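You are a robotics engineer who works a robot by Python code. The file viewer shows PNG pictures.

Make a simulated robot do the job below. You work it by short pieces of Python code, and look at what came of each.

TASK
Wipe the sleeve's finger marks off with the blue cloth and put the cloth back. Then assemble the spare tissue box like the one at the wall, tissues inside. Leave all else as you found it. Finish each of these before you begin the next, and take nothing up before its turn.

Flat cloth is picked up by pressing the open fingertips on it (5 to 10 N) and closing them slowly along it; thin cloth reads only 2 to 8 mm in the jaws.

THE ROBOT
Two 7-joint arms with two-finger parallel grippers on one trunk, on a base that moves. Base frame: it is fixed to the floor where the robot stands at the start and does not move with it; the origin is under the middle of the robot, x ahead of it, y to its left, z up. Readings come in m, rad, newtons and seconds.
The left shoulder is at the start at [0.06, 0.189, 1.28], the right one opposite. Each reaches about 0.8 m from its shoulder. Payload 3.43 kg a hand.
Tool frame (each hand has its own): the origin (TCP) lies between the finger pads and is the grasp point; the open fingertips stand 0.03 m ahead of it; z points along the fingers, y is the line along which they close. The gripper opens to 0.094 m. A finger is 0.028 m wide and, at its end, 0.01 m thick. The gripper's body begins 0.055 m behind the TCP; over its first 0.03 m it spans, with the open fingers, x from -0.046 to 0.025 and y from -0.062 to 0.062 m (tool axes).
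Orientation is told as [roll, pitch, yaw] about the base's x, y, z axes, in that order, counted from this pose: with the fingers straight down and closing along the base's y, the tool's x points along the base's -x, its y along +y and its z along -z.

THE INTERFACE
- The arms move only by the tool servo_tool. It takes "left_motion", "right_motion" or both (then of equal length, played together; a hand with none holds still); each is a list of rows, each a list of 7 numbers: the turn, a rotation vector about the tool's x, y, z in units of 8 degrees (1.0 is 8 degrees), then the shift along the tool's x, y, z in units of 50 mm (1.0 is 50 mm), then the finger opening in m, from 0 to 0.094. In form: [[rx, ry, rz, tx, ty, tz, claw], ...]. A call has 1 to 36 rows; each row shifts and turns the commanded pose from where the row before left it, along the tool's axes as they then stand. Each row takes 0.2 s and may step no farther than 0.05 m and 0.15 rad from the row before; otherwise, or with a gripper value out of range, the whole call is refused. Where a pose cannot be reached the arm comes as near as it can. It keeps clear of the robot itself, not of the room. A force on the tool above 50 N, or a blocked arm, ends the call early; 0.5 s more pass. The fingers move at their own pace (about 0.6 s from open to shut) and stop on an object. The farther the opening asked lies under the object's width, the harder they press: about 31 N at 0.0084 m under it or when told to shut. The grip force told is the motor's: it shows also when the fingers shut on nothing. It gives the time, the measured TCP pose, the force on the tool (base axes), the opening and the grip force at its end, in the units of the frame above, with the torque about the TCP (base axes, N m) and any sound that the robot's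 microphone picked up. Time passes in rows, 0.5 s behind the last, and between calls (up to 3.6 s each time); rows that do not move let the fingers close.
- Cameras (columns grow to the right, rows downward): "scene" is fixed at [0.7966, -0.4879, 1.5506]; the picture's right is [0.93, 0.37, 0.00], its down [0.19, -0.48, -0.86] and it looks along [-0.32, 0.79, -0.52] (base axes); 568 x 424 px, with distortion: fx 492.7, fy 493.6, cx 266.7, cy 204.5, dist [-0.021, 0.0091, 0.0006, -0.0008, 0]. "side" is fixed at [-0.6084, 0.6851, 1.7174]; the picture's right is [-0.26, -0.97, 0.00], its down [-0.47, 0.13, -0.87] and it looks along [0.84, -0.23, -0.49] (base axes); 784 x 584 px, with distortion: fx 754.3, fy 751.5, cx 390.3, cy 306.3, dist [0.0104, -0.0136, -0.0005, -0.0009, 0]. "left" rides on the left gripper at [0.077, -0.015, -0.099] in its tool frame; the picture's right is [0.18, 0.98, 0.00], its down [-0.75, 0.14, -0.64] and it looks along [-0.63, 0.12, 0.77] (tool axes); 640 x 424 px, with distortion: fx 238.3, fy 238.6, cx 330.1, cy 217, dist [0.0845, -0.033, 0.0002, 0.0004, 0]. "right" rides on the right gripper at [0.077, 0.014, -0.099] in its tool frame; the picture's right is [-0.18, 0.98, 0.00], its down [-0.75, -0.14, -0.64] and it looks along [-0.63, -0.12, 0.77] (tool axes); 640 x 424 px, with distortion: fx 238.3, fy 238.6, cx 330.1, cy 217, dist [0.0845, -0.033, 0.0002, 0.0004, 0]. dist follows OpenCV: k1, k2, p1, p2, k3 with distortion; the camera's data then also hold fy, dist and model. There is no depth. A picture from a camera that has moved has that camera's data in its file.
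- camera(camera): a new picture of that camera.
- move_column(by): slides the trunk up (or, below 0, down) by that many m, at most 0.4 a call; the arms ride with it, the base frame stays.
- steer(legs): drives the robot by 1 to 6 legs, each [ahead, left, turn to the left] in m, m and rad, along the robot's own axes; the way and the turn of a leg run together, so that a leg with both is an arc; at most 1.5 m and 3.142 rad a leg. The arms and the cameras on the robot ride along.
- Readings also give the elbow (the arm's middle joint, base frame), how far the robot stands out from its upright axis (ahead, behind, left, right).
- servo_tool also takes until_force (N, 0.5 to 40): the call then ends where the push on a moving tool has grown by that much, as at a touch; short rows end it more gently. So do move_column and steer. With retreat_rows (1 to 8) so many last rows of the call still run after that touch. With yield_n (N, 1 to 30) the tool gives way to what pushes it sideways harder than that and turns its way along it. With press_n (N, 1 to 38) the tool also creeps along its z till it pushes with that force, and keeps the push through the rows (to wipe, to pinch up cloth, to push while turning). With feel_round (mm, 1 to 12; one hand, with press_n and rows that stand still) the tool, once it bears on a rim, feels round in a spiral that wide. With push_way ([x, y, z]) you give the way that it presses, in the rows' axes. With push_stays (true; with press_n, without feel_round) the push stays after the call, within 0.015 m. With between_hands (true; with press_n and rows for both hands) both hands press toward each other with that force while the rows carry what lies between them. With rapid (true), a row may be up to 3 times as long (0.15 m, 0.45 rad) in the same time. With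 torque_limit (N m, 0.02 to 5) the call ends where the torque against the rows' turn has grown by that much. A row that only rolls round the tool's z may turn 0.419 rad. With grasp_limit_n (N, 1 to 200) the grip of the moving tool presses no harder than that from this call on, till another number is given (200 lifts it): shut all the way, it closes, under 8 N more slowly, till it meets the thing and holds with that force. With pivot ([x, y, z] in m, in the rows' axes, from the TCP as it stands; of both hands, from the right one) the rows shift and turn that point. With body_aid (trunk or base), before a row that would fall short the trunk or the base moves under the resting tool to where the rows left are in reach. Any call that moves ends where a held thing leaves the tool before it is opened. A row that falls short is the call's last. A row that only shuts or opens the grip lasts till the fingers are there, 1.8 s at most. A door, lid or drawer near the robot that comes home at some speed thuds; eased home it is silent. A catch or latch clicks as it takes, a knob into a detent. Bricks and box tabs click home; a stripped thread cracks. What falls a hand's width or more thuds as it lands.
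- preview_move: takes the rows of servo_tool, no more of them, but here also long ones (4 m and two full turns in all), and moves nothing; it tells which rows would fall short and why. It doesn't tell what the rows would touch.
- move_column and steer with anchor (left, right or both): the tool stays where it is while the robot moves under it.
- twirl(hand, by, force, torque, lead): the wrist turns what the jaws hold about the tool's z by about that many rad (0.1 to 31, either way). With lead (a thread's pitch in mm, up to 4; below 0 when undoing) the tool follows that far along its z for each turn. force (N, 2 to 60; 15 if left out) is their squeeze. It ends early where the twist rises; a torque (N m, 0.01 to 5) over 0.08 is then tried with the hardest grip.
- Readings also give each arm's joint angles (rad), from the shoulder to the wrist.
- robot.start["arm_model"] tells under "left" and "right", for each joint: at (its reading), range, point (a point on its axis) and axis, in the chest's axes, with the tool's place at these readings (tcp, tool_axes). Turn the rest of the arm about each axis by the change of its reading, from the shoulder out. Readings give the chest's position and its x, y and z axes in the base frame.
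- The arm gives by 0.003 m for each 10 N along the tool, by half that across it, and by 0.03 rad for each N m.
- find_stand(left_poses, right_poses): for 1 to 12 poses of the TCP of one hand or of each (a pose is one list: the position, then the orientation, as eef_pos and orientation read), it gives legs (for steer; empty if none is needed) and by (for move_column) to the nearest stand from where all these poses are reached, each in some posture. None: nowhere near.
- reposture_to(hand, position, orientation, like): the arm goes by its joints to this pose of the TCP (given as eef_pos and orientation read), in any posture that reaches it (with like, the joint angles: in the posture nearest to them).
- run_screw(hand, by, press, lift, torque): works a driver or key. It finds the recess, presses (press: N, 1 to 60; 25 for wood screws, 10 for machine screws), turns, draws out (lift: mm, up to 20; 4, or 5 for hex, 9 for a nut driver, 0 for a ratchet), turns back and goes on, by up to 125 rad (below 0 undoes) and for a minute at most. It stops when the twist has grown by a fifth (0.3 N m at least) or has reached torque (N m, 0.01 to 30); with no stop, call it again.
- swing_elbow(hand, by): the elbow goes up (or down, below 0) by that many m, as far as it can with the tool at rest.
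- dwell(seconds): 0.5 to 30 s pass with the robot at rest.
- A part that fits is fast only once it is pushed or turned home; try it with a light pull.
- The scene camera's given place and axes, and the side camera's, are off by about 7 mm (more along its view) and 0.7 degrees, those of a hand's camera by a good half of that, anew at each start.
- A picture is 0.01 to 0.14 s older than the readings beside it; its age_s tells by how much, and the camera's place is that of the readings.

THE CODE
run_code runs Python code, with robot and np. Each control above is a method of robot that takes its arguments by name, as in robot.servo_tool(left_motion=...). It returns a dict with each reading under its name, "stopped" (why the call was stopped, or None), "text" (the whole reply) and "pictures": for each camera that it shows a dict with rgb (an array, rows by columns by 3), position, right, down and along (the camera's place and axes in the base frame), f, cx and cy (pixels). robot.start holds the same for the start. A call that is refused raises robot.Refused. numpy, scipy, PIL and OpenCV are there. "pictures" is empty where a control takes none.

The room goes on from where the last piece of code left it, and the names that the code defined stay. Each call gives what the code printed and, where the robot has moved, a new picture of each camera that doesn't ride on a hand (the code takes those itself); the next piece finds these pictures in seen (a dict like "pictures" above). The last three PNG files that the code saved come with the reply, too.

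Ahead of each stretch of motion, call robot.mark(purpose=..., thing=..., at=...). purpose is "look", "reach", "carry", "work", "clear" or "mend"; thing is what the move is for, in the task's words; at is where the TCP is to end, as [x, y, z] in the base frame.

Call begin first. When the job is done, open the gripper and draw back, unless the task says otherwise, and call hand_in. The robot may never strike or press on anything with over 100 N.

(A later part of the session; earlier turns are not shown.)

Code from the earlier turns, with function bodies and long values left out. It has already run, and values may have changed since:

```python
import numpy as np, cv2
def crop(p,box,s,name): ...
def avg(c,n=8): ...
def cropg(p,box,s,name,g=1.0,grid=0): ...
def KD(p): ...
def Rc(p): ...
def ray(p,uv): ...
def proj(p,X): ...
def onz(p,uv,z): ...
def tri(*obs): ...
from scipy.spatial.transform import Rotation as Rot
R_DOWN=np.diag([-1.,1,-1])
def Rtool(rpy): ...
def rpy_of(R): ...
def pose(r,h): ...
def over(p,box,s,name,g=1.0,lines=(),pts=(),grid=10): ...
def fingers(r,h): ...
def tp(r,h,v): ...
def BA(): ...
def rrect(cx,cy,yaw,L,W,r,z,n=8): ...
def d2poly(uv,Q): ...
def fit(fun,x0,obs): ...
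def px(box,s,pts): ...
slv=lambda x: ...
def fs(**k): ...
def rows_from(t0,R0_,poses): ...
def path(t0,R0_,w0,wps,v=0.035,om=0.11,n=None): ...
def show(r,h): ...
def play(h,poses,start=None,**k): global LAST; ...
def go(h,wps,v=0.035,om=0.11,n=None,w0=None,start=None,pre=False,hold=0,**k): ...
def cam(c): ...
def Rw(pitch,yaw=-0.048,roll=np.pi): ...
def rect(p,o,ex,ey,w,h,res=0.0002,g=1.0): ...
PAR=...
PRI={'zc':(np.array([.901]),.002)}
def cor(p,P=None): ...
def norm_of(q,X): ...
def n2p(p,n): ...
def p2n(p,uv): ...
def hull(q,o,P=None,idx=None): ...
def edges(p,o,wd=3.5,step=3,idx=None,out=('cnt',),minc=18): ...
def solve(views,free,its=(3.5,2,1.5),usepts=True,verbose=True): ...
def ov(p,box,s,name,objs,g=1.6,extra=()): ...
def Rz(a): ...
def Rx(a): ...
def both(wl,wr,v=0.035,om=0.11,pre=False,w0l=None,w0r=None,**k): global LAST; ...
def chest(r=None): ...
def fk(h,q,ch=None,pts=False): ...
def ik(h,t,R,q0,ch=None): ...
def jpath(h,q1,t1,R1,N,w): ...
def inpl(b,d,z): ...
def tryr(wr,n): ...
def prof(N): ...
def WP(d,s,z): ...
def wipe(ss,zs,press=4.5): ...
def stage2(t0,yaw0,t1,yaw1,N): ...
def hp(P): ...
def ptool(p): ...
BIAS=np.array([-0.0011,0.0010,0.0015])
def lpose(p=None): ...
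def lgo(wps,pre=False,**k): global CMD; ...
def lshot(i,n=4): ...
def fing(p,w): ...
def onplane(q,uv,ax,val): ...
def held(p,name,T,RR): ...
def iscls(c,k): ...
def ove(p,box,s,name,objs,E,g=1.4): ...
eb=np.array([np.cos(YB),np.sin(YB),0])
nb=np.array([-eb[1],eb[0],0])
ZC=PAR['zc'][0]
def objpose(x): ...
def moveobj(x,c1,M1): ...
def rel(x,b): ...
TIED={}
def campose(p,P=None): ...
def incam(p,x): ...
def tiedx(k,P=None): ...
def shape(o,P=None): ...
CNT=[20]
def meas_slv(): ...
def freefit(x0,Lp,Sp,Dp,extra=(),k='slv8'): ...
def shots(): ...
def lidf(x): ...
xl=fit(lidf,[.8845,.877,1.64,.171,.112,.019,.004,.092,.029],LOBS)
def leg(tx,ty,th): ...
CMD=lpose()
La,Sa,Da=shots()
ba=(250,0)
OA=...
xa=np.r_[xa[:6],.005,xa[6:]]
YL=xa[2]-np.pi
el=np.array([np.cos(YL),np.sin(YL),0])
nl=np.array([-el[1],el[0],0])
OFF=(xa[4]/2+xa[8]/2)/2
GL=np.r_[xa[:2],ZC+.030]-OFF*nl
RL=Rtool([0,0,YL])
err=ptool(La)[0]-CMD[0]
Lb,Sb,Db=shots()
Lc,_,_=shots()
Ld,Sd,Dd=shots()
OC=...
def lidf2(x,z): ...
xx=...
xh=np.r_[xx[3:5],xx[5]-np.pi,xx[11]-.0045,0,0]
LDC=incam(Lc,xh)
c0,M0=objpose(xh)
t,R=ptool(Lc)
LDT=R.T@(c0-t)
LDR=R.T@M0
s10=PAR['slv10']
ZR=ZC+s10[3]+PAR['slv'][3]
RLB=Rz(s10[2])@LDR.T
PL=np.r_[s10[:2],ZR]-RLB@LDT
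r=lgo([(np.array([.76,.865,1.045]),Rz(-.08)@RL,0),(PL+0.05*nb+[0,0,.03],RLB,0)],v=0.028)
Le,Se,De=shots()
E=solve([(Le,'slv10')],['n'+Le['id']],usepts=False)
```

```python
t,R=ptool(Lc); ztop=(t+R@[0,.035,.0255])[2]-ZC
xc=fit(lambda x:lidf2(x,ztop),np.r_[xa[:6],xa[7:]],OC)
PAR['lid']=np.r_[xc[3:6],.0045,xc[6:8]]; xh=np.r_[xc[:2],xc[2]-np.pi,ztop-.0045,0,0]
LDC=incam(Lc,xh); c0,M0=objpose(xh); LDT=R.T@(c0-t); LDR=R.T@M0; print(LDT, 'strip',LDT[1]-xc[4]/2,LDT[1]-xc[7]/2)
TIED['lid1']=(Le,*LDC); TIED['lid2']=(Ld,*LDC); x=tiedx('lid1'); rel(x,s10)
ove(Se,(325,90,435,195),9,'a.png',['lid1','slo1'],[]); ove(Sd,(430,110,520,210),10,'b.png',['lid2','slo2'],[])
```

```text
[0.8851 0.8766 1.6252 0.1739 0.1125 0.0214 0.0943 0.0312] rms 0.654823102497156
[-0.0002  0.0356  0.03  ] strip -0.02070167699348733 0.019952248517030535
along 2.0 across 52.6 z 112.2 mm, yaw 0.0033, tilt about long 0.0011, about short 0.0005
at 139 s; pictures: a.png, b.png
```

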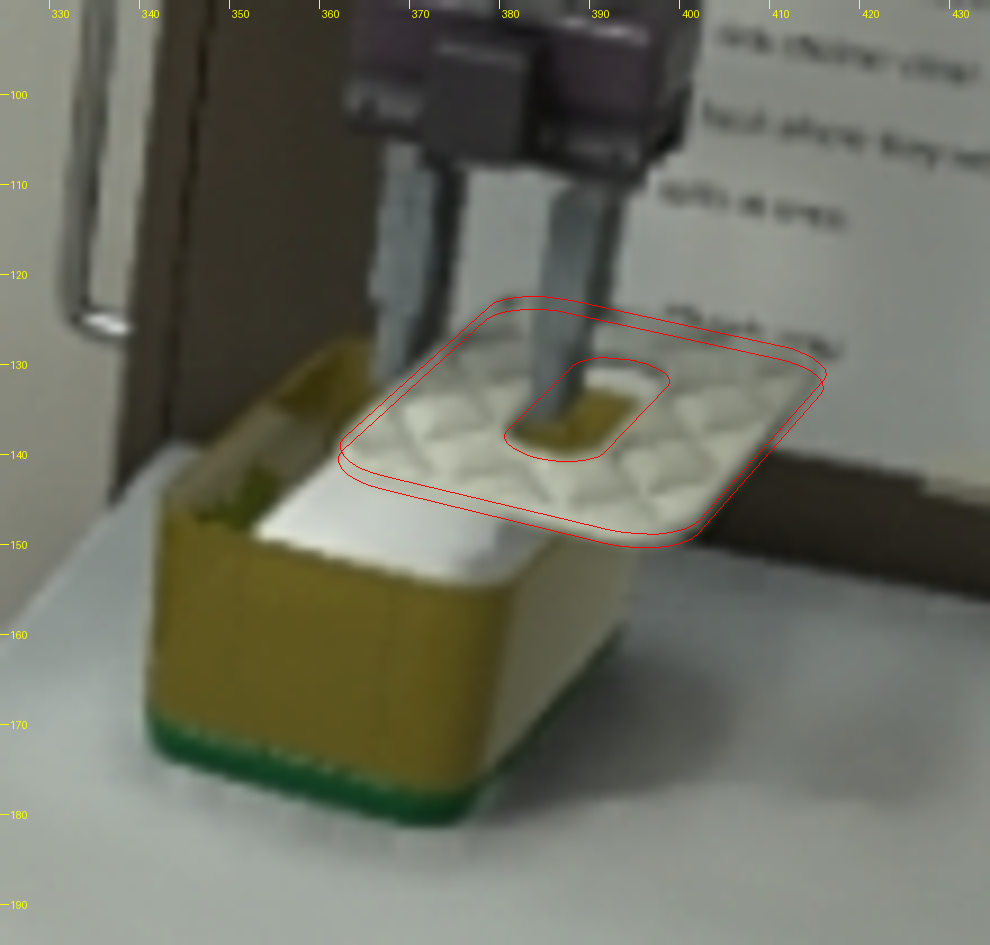

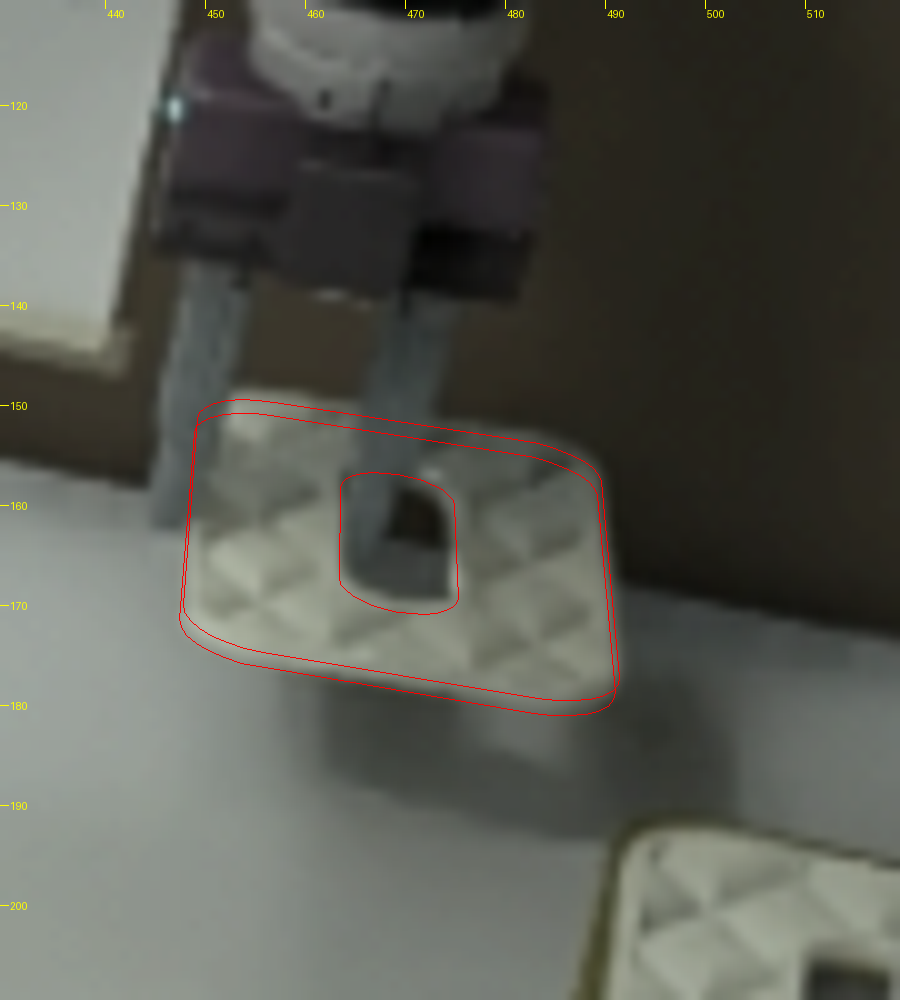

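```python
import inspect
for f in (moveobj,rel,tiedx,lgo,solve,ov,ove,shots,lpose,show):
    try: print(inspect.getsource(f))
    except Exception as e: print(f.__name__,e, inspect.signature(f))
print(CMD, lpose())
print(PAR.keys()); print(PAR['slv10'],PAR['lid1']); print(TIED.keys())
x=tiedx('lid1'); print(x, rel(x,s10))
```

```text
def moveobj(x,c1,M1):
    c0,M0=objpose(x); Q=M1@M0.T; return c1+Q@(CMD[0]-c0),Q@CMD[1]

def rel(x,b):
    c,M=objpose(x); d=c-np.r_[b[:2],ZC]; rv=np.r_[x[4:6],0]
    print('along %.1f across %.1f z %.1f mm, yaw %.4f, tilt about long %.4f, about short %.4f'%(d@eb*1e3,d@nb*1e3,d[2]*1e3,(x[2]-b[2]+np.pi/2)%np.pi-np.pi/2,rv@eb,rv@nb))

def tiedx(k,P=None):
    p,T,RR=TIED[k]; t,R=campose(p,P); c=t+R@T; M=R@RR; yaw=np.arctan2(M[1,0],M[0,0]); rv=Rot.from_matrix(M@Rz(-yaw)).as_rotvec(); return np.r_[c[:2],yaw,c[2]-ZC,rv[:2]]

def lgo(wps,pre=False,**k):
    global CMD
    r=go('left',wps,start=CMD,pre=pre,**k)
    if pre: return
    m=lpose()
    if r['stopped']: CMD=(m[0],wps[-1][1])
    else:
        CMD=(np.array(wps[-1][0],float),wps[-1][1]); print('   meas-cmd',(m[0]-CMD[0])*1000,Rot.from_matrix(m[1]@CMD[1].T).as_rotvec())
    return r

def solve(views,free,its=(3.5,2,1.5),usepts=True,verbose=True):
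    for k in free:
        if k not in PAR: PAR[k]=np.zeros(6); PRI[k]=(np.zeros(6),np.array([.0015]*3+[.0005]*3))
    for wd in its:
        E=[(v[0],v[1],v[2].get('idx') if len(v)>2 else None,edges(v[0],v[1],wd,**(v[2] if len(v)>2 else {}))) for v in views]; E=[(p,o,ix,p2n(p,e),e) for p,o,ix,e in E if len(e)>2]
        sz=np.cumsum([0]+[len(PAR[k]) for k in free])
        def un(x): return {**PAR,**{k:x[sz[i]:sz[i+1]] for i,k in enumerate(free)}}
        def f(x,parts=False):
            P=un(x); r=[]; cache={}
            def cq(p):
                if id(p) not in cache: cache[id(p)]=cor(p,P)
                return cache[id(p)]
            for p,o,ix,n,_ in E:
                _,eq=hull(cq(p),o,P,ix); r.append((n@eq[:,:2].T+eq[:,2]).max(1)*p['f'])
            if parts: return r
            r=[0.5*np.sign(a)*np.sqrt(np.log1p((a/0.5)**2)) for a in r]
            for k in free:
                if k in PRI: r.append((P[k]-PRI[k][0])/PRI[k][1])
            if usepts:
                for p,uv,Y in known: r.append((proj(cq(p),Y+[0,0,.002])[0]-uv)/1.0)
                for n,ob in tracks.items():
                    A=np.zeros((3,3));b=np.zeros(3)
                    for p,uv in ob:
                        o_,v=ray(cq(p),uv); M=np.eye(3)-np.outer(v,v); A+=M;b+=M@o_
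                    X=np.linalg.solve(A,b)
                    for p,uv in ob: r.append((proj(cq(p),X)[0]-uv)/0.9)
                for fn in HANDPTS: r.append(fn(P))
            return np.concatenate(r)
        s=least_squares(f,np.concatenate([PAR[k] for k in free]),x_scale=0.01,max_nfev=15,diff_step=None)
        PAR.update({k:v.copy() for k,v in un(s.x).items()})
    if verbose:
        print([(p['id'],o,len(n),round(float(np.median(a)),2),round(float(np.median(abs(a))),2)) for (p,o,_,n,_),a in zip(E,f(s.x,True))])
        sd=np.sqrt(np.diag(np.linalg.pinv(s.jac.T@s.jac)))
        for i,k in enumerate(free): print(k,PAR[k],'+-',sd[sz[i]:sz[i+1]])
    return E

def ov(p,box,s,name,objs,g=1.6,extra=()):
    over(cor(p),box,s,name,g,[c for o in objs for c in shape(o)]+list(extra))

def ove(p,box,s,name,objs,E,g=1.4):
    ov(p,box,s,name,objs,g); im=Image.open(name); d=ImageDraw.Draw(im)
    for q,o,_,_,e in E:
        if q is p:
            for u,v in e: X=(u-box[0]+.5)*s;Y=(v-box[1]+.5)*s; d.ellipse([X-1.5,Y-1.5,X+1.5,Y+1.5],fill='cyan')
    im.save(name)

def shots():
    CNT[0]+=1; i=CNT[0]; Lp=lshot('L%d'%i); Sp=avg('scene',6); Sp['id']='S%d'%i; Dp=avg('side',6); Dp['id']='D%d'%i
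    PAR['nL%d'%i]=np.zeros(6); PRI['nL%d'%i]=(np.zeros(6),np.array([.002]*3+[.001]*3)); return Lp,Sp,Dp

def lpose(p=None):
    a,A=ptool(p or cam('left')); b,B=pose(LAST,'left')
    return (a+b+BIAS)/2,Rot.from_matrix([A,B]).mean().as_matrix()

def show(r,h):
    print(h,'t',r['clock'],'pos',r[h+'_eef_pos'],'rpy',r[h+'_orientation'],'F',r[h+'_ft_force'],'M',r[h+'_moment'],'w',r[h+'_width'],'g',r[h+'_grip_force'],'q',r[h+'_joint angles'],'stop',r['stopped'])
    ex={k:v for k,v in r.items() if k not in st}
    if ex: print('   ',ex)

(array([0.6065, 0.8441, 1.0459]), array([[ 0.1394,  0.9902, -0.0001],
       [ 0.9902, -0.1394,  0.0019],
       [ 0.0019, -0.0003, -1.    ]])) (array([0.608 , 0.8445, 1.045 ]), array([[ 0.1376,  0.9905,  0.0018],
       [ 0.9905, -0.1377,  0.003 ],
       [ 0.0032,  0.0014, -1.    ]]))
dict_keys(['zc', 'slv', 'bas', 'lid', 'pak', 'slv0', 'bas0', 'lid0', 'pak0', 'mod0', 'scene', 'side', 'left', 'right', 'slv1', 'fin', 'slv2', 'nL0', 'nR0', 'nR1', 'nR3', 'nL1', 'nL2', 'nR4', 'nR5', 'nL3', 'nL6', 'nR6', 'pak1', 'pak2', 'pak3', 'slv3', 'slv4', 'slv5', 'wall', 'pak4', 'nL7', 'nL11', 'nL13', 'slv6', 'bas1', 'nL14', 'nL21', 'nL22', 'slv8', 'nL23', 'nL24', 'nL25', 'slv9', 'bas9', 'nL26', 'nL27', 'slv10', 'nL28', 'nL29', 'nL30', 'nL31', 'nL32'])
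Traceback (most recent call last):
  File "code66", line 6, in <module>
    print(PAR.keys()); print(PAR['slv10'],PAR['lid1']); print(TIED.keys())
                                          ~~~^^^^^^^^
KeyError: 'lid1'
at 139 s; pictures: none, as the robot has not moved
```

```python
print(TIED.keys(),CNT)
x=tiedx('lid1'); print(x); rel(x,s10)
Lp,Sp,Dp=shots()
ov(Lp,(0,0,640,424),2,'a.png',['slv10','sin10','lid1','slo1'])
ov(Sp,(325,70,445,195),8,'b.png',['slv10','lid1','slo1'])
```

```text
dict_keys(['slv7', 'slv21', 'slv22', 'lid1', 'lid2']) [32]
[ 0.6431  0.8389 -1.7136  0.1122  0.0004 -0.0011]
along 2.0 across 52.6 z 112.2 mm, yaw 0.0033, tilt about long 0.0011, about short 0.0005
at 139 s; pictures: a.png, b.png
```

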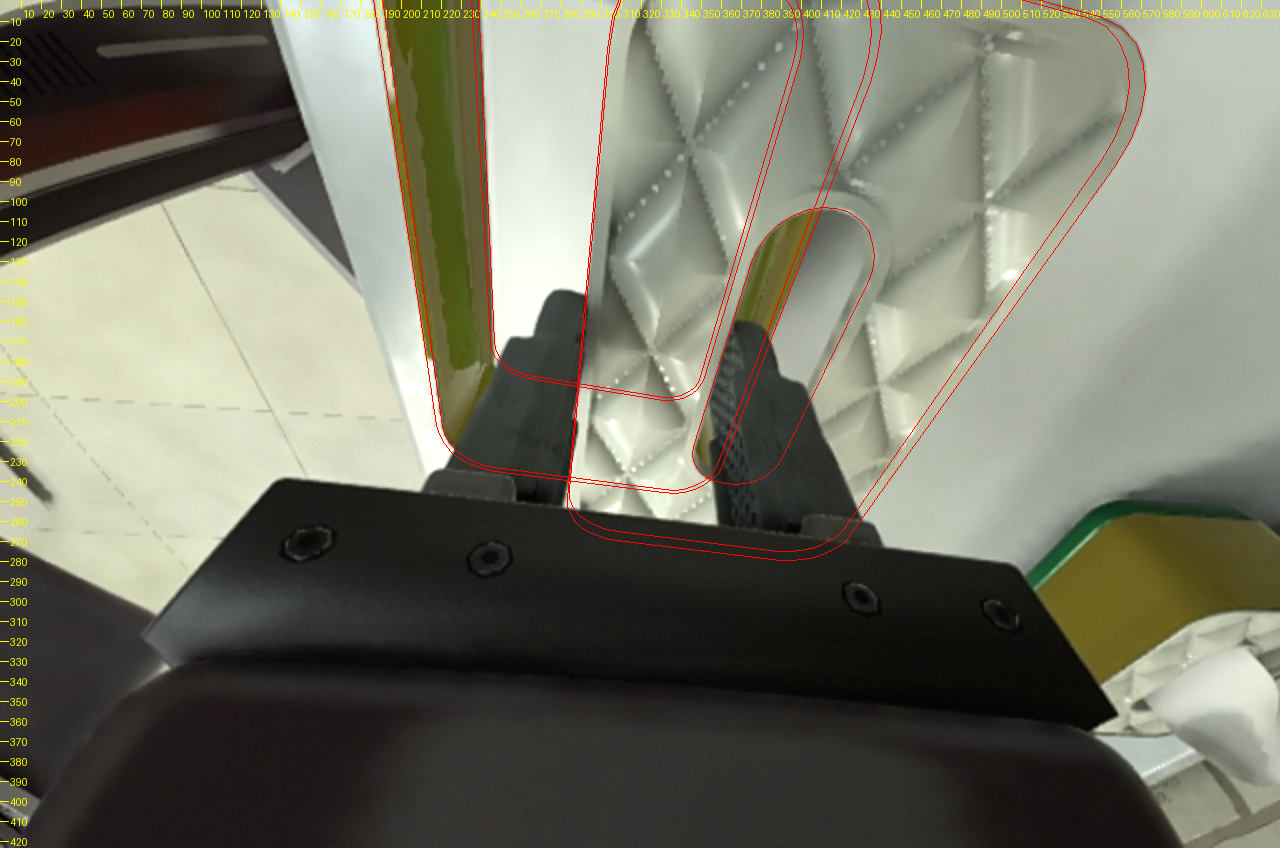

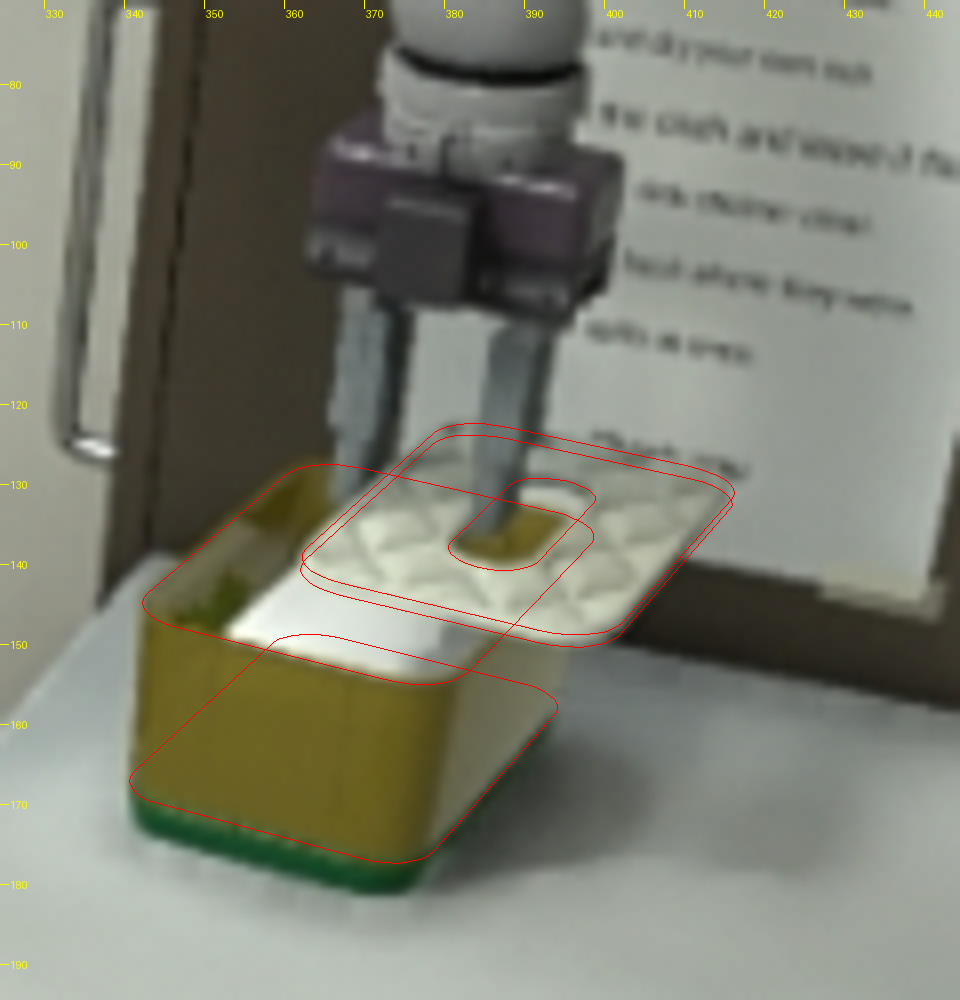

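```python
x=tiedx('lid1')
t1,R1_=moveobj(x,np.r_[s10[:2],ZR+0.005]+0.0005*eb,Rz(s10[2]))
print(t1,CMD[0])
robot.mark(purpose='carry',thing='lid onto the tissue box',at=[float(v) for v in t1-BIAS-[0,0,0.005]])
mid=CMD[0]+(t1-CMD[0])*[0.8,0.8,0.45]
r=lgo([(mid,R1_,0.0),(t1,R1_,0.0)],v=0.012)
Lp,Sp,Dp=shots()
TIED['lid3']=(Lp,*LDC)
E=solve([(Lp,'slv10')],['n'+Lp['id']],usepts=False)
x=tiedx('lid3'); rel(x,s10)
ove(Lp,(150,0,640,300),2.6,'a.png',['slv10','sin10','lid3','slo3'],E)
ov(Sp,(325,90,425,195),10,'b.png',['slv10','lid3','slo3'])
ov(Lp,(150,0,640,300),2.6,'c.png',[])
```

```text
[0.5547 0.8534 1.0248] [0.6065 0.8441 1.0459]
left t 141.1 pos [0.5563, 0.8533, 1.0232] rpy [0.002, 0.004, -1.709] F [0.9, 0.5, -0.9] M [0.01, -0.03, 0.02] w 0.04 g 19.5 q [1.606, -0.087, 0.702, 2.19, -0.005, 0.335, -2.26] stop None
    {"left joints allow a turn about the tool's z of": [0.698, -5.236]}
   meas-cmd [ 1.6786  1.1826 -0.0142] [ 0.0018 -0.0042  0.0048]
[('L34', 'slv10', 45, -0.0, 0.08)]
nL34 [ 0.      0.0006  0.0002 -0.0011  0.0001 -0.0001] +- [0.002  0.0019 0.0019 0.0003 0.001  0.001 ]
along -1.2 across 0.1 z 92.2 mm, yaw 0.0024, tilt about long 0.0028, about short 0.0015
at 141 s; pictures: scene, side, a.png, b.png, c.png
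```

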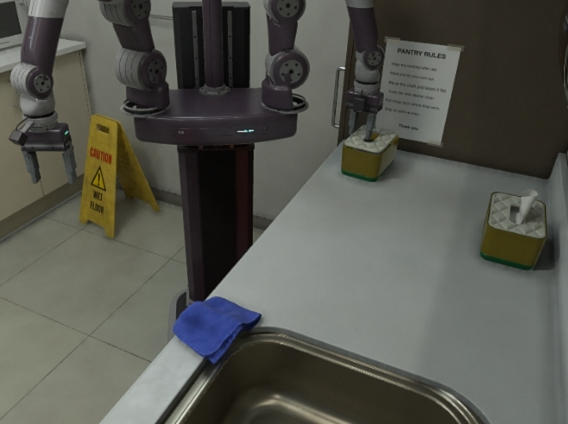

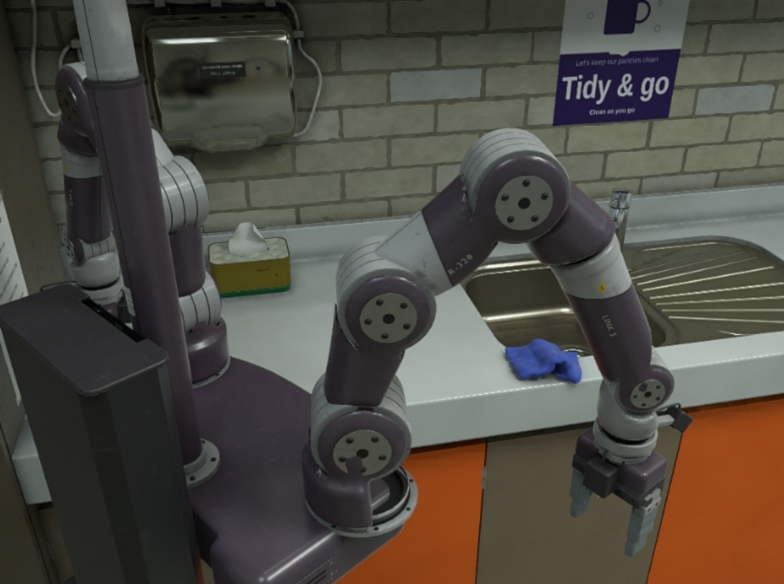

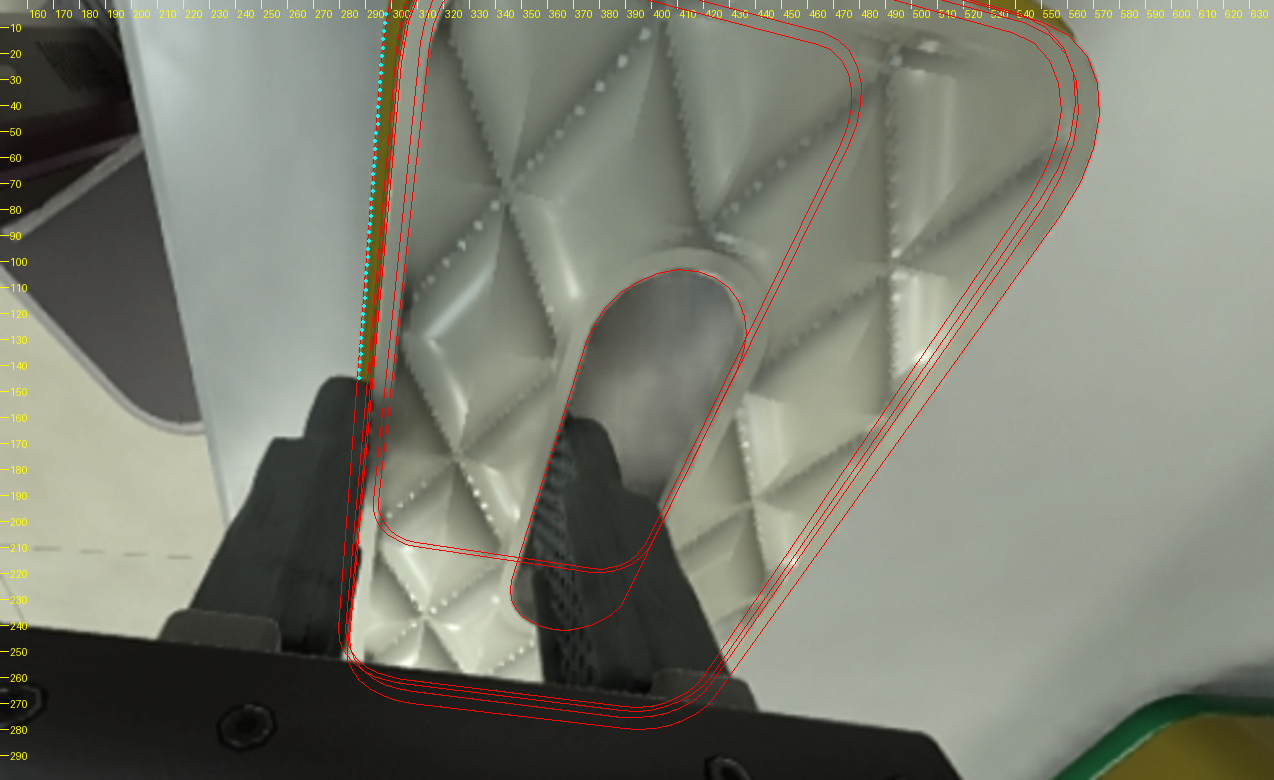

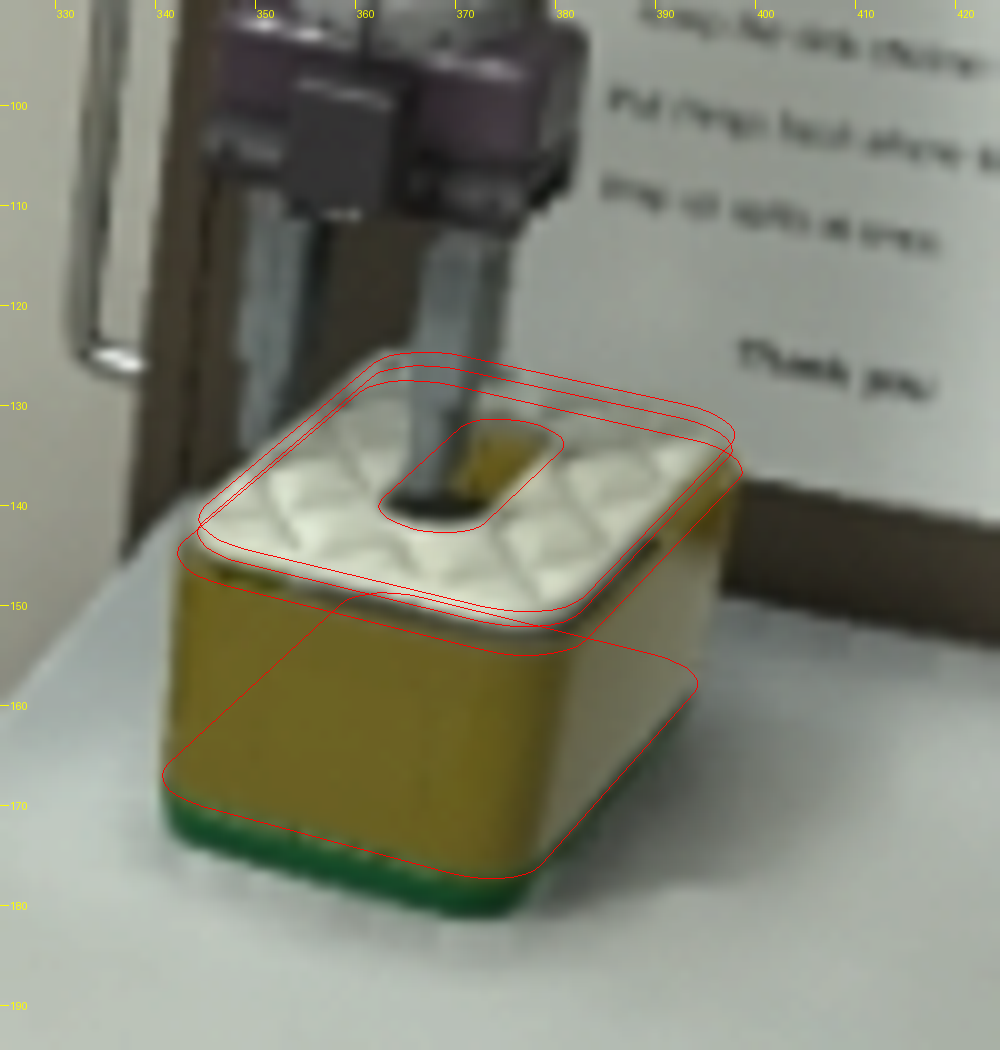

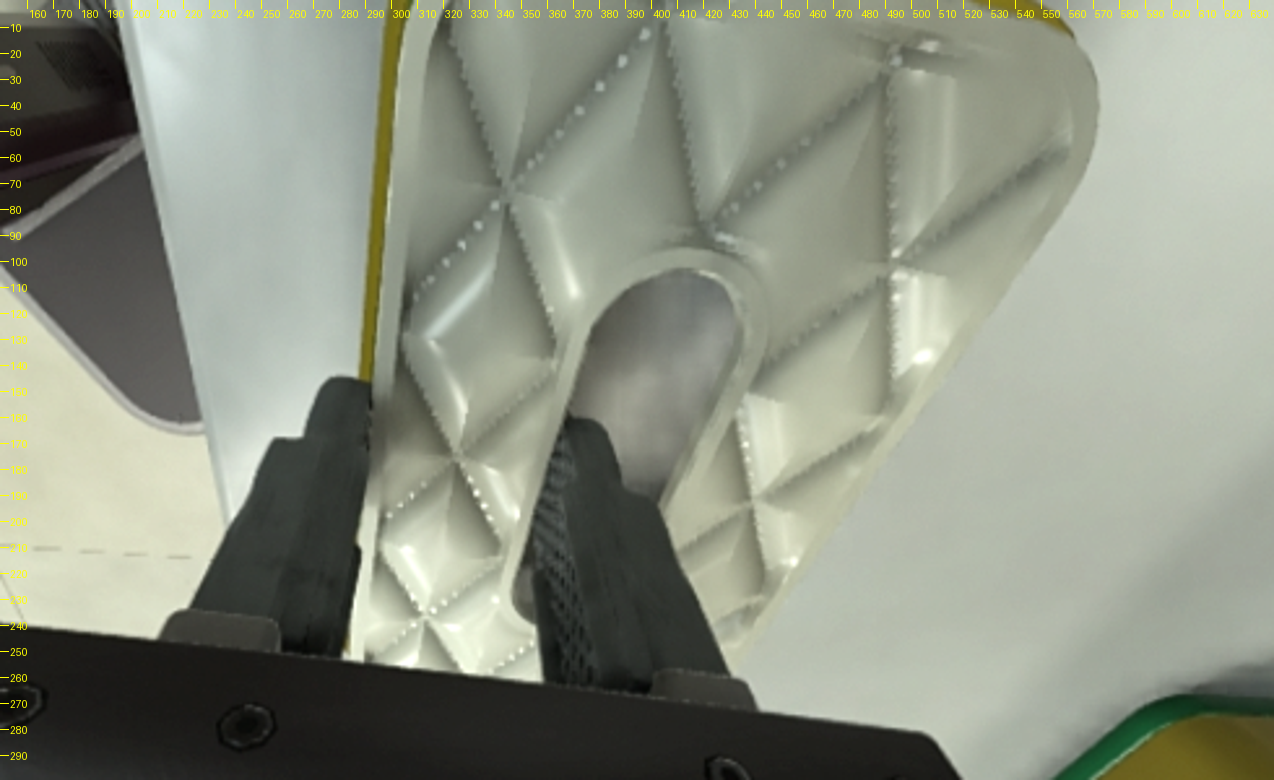

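```python
ov(Lp,(500,0,590,60),14,'a.png',['slv10','sin10','lid3'])
ov(Lp,(500,0,590,60),14,'b.png',[])
ov(Lp,(275,0,325,80),14,'c.png',['slv10','sin10','lid3'])
```

```text
at 141 s; pictures: a.png, b.png, c.png
```

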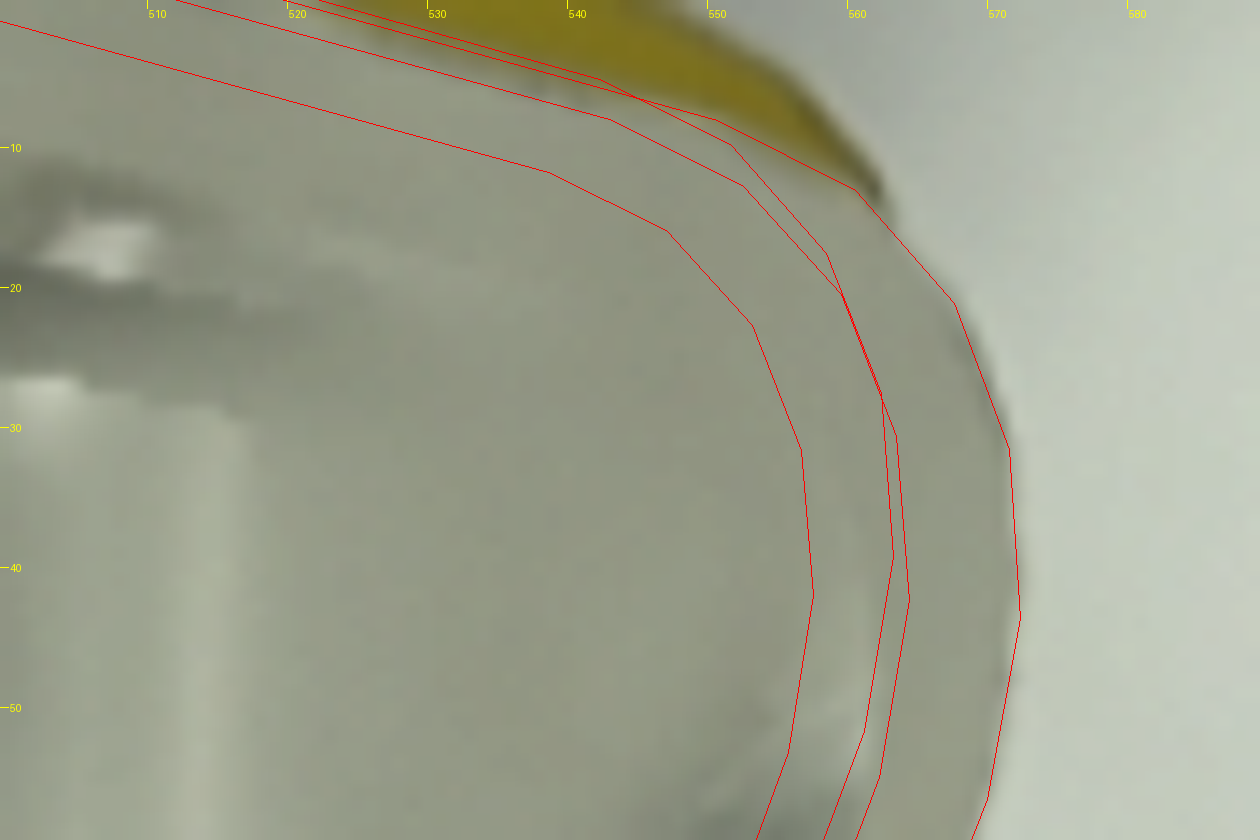

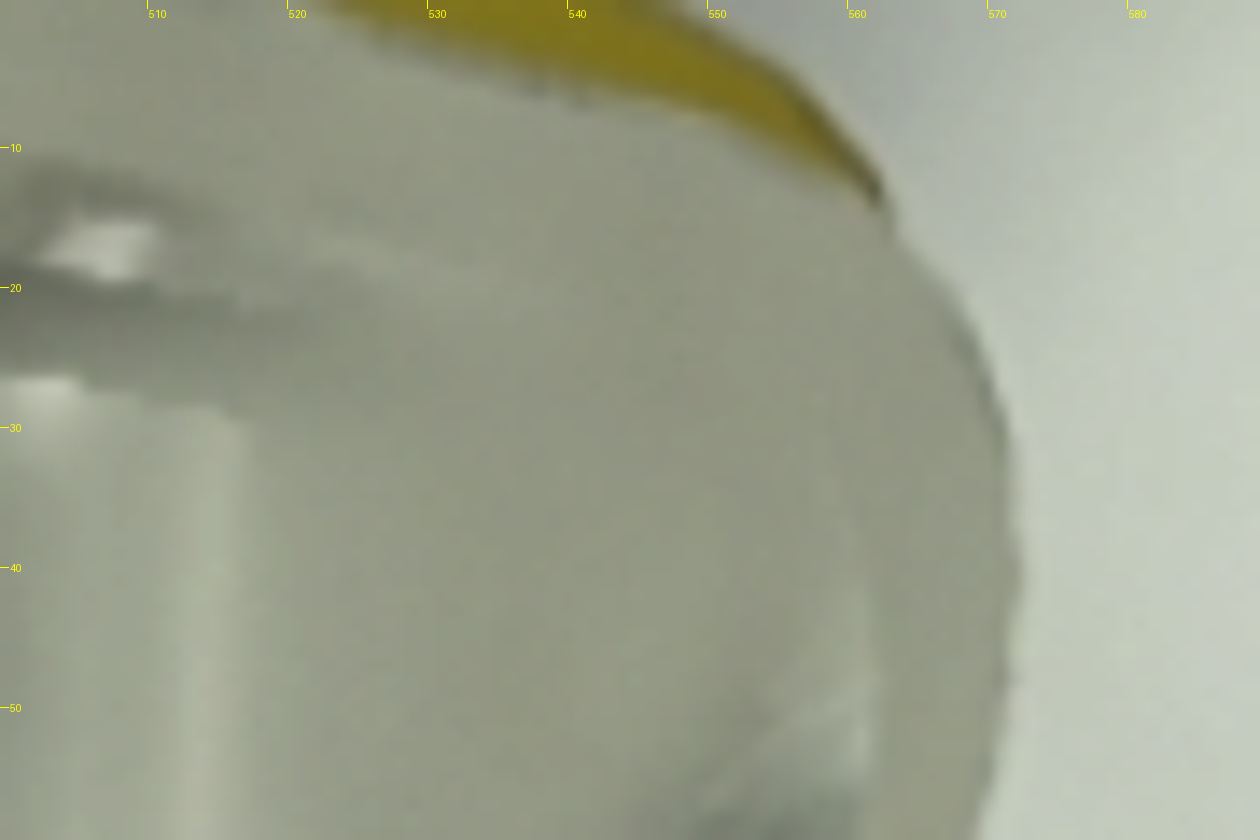

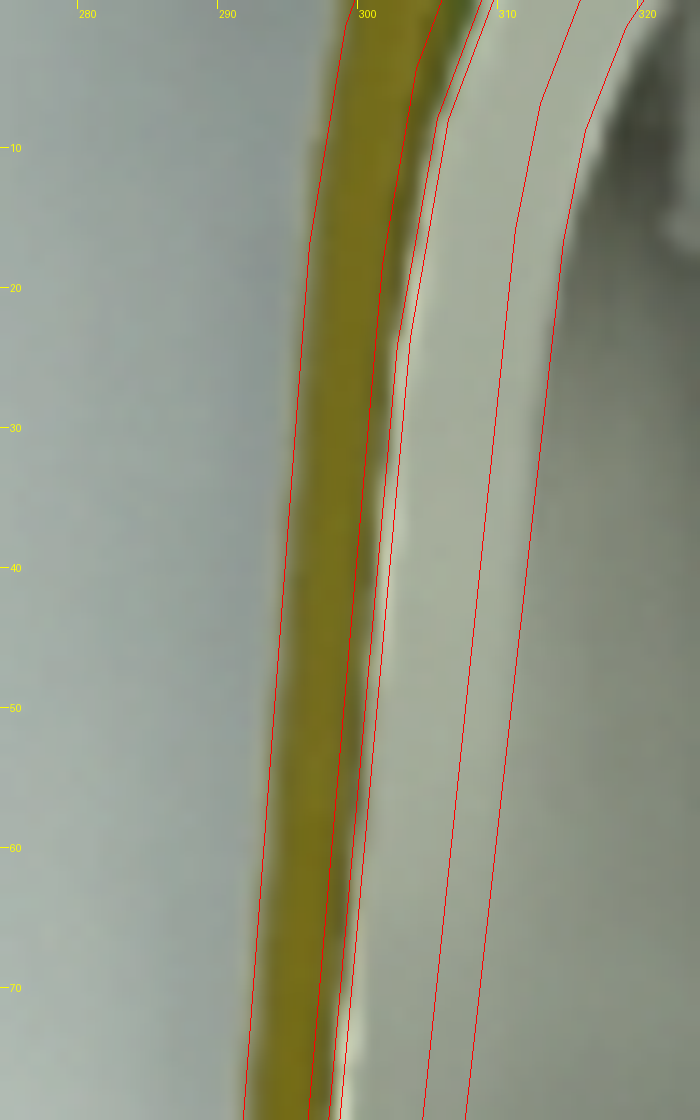

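```python
print(PAR['slv'],PAR['lid'],PAR['wall'])
q=cor(Lp)
def bp(uv,z):
    o,v=ray(q,np.array(uv,float)); X=o+v*(z-o[2])/v[2]; d=X-np.r_[s10[:2],0]; return np.array([d@eb,d@nb])*1e3
zl=ZC+x[3]+0.0045
print('cam',(q['position']-np.r_[s10[:2],ZC])@np.c_[eb,nb,[0,0,1]])
for uv in [(547.5,0),(552,2.5),(556,5),(559.5,9),(562.3,12.5),(563.3,16),(298.5,0),(297.2,10),(296.3,20),(294.8,40),(293.3,60)]: print('slv',uv,bp(uv,ZR))
for uv in [(523,0),(535,3.7),(550,7.7),(558,12.3),(565,18),(570,27),(572.3,42),(570,57),(309,0),(305.5,9),(303,24),(301.5,45)]: print('lid',uv,bp(uv,zl))
```

```text
[0.1796 0.1199 0.022  0.0702 0.0025] [0.1739 0.1125 0.0214 0.0045 0.0943 0.0312] [0.0022]
cam [-0.0723 -0.0475  0.219 ]
slv (547.5, 0) [-91.6831  38.844 ]
slv (552, 2.5) [-91.3757  41.211 ]
slv (556, 5) [-91.0241  43.4003]
slv (559.5, 9) [-90.204  45.764]
slv (562.3, 12.5) [-89.4536  47.7554]
slv (563.3, 16) [-88.5354  49.0281]
slv (298.5, 0) [-73.0445 -59.7292]
slv (297.2, 10) [-69.9917 -59.952 ]
slv (296.3, 20) [-66.8497 -60.0229]
slv (294.8, 40) [-60.1862 -60.0525]
slv (293.3, 60) [-52.9046 -60.0906]
lid (523, 0) [-88.3007  22.9302]
lid (535, 3.7) [-88.2441  28.0483]
lid (550, 7.7) [-88.3551  34.4346]
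lid (558, 12.3) [-87.7844  38.4349]
lid (565, 18) [-86.8346  42.3862]
lid (570, 27) [-84.7973  46.4553]
lid (572.3, 42) [-80.7441  51.1616]
lid (570, 57) [-76.0827  54.2943]
lid (309, 0) [-73.7384 -54.9335]
lid (305.5, 9) [-71.0619 -55.9086]
lid (303, 24) [-66.6348 -56.3489]
lid (301.5, 45) [-60.1071 -56.2224]
at 141 s; pictures: none, as the robot has not moved
```

```python
x=tiedx('lid3'); c0,M0=objpose(x)
M1=Rot.from_rotvec(-0.03*eb).as_matrix()@Rz(s10[2]+0.001)
c1=np.r_[c0[:2],ZR-0.0002]+0.0001*eb
t1,R1_=moveobj(x,c1,M1)
t2=t1-[0,0,0.003]
print(t1-CMD[0])
r=lgo([(t1,R1_,0.0),(t2,R1_,0.0)],v=0.0016,until_force=3)
print(r['text'][:600])
Lp,Sp,Dp=shots()
TIED['lid4']=(Lp,*LDC)
E=solve([(Lp,'slv10')],['n'+Lp['id']],usepts=False)
x=tiedx('lid4'); rel(x,s10)
ove(Lp,(250,0,600,300),3.6,'a.png',['slv10','lid4','slo4'],E)
ov(Sp,(325,90,425,195),10,'b.png',[])
ov(Lp,(250,0,600,300),3.6,'c.png',[])
```

```text
[ 0.001  -0.0001 -0.0052]
left t 143.2 pos [0.5584, 0.8527, 1.017] rpy [-0.035, 0.003, -1.716] F [-0.8, 0.0, 0.4] M [0.01, -0.02, 0.01] w 0.04 g 19.9 q [1.583, -0.054, 0.709, 2.164, -0.073, 0.347, -2.18] stop stopped in row 8 (left hand): the force on the tool changed by as much as was asked; the commanded pose now lies on the row's line, as far along as the tool got
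    {"left joints allow a turn about the tool's z of": [0.698, -5.061], 'stopped in row 8 (left hand)': "the force on the tool changed by as much as was asked; the commanded pose now lies on the row's line, as far along as the tool got"}
clock: 143.2
left_eef_pos: [0.5584, 0.8527, 1.017]
left_orientation: [-0.035, 0.003, -1.716]
left_ft_force: [-0.8, 0.0, 0.4]
left_moment: [0.01, -0.02, 0.01]
left_width: 0.04
left_grip_force: 19.9
left_joint angles: [1.583, -0.054, 0.709, 2.164, -0.073, 0.347, -2.18]
left_elbow: [0.4621, 0.7912, 1.4667]
right_eef_pos: [-0.0168, 0.2464, 1.0398]
right_orientation: [-0.006, 0.005, 1.992]
right_ft_force: [0.2, 0.2, 0.4]
right_moment: [-0.01, 0.01, 0.0]
right_width: 0.0717
right_grip_force: 0.0
right_joint angles: [0.702, 0.176, 0.445, 2.044, 0.014, 0.476, 2.527]
right_elbow: [0.0121, 0.3962, 1.469
[('L35', 'slv10', 142, -0.0, 0.06)]
nL35 [ 0.      0.0005 -0.0008 -0.0006  0.0012 -0.0001] +- [0.0016 0.0018 0.0016 0.0003 0.0003 0.0002]
along 1.1 across -0.2 z 84.9 mm, yaw -0.0037, tilt about long -0.0348, about short 0.0024
at 143 s; pictures: scene, side, a.png, b.png, c.png
```

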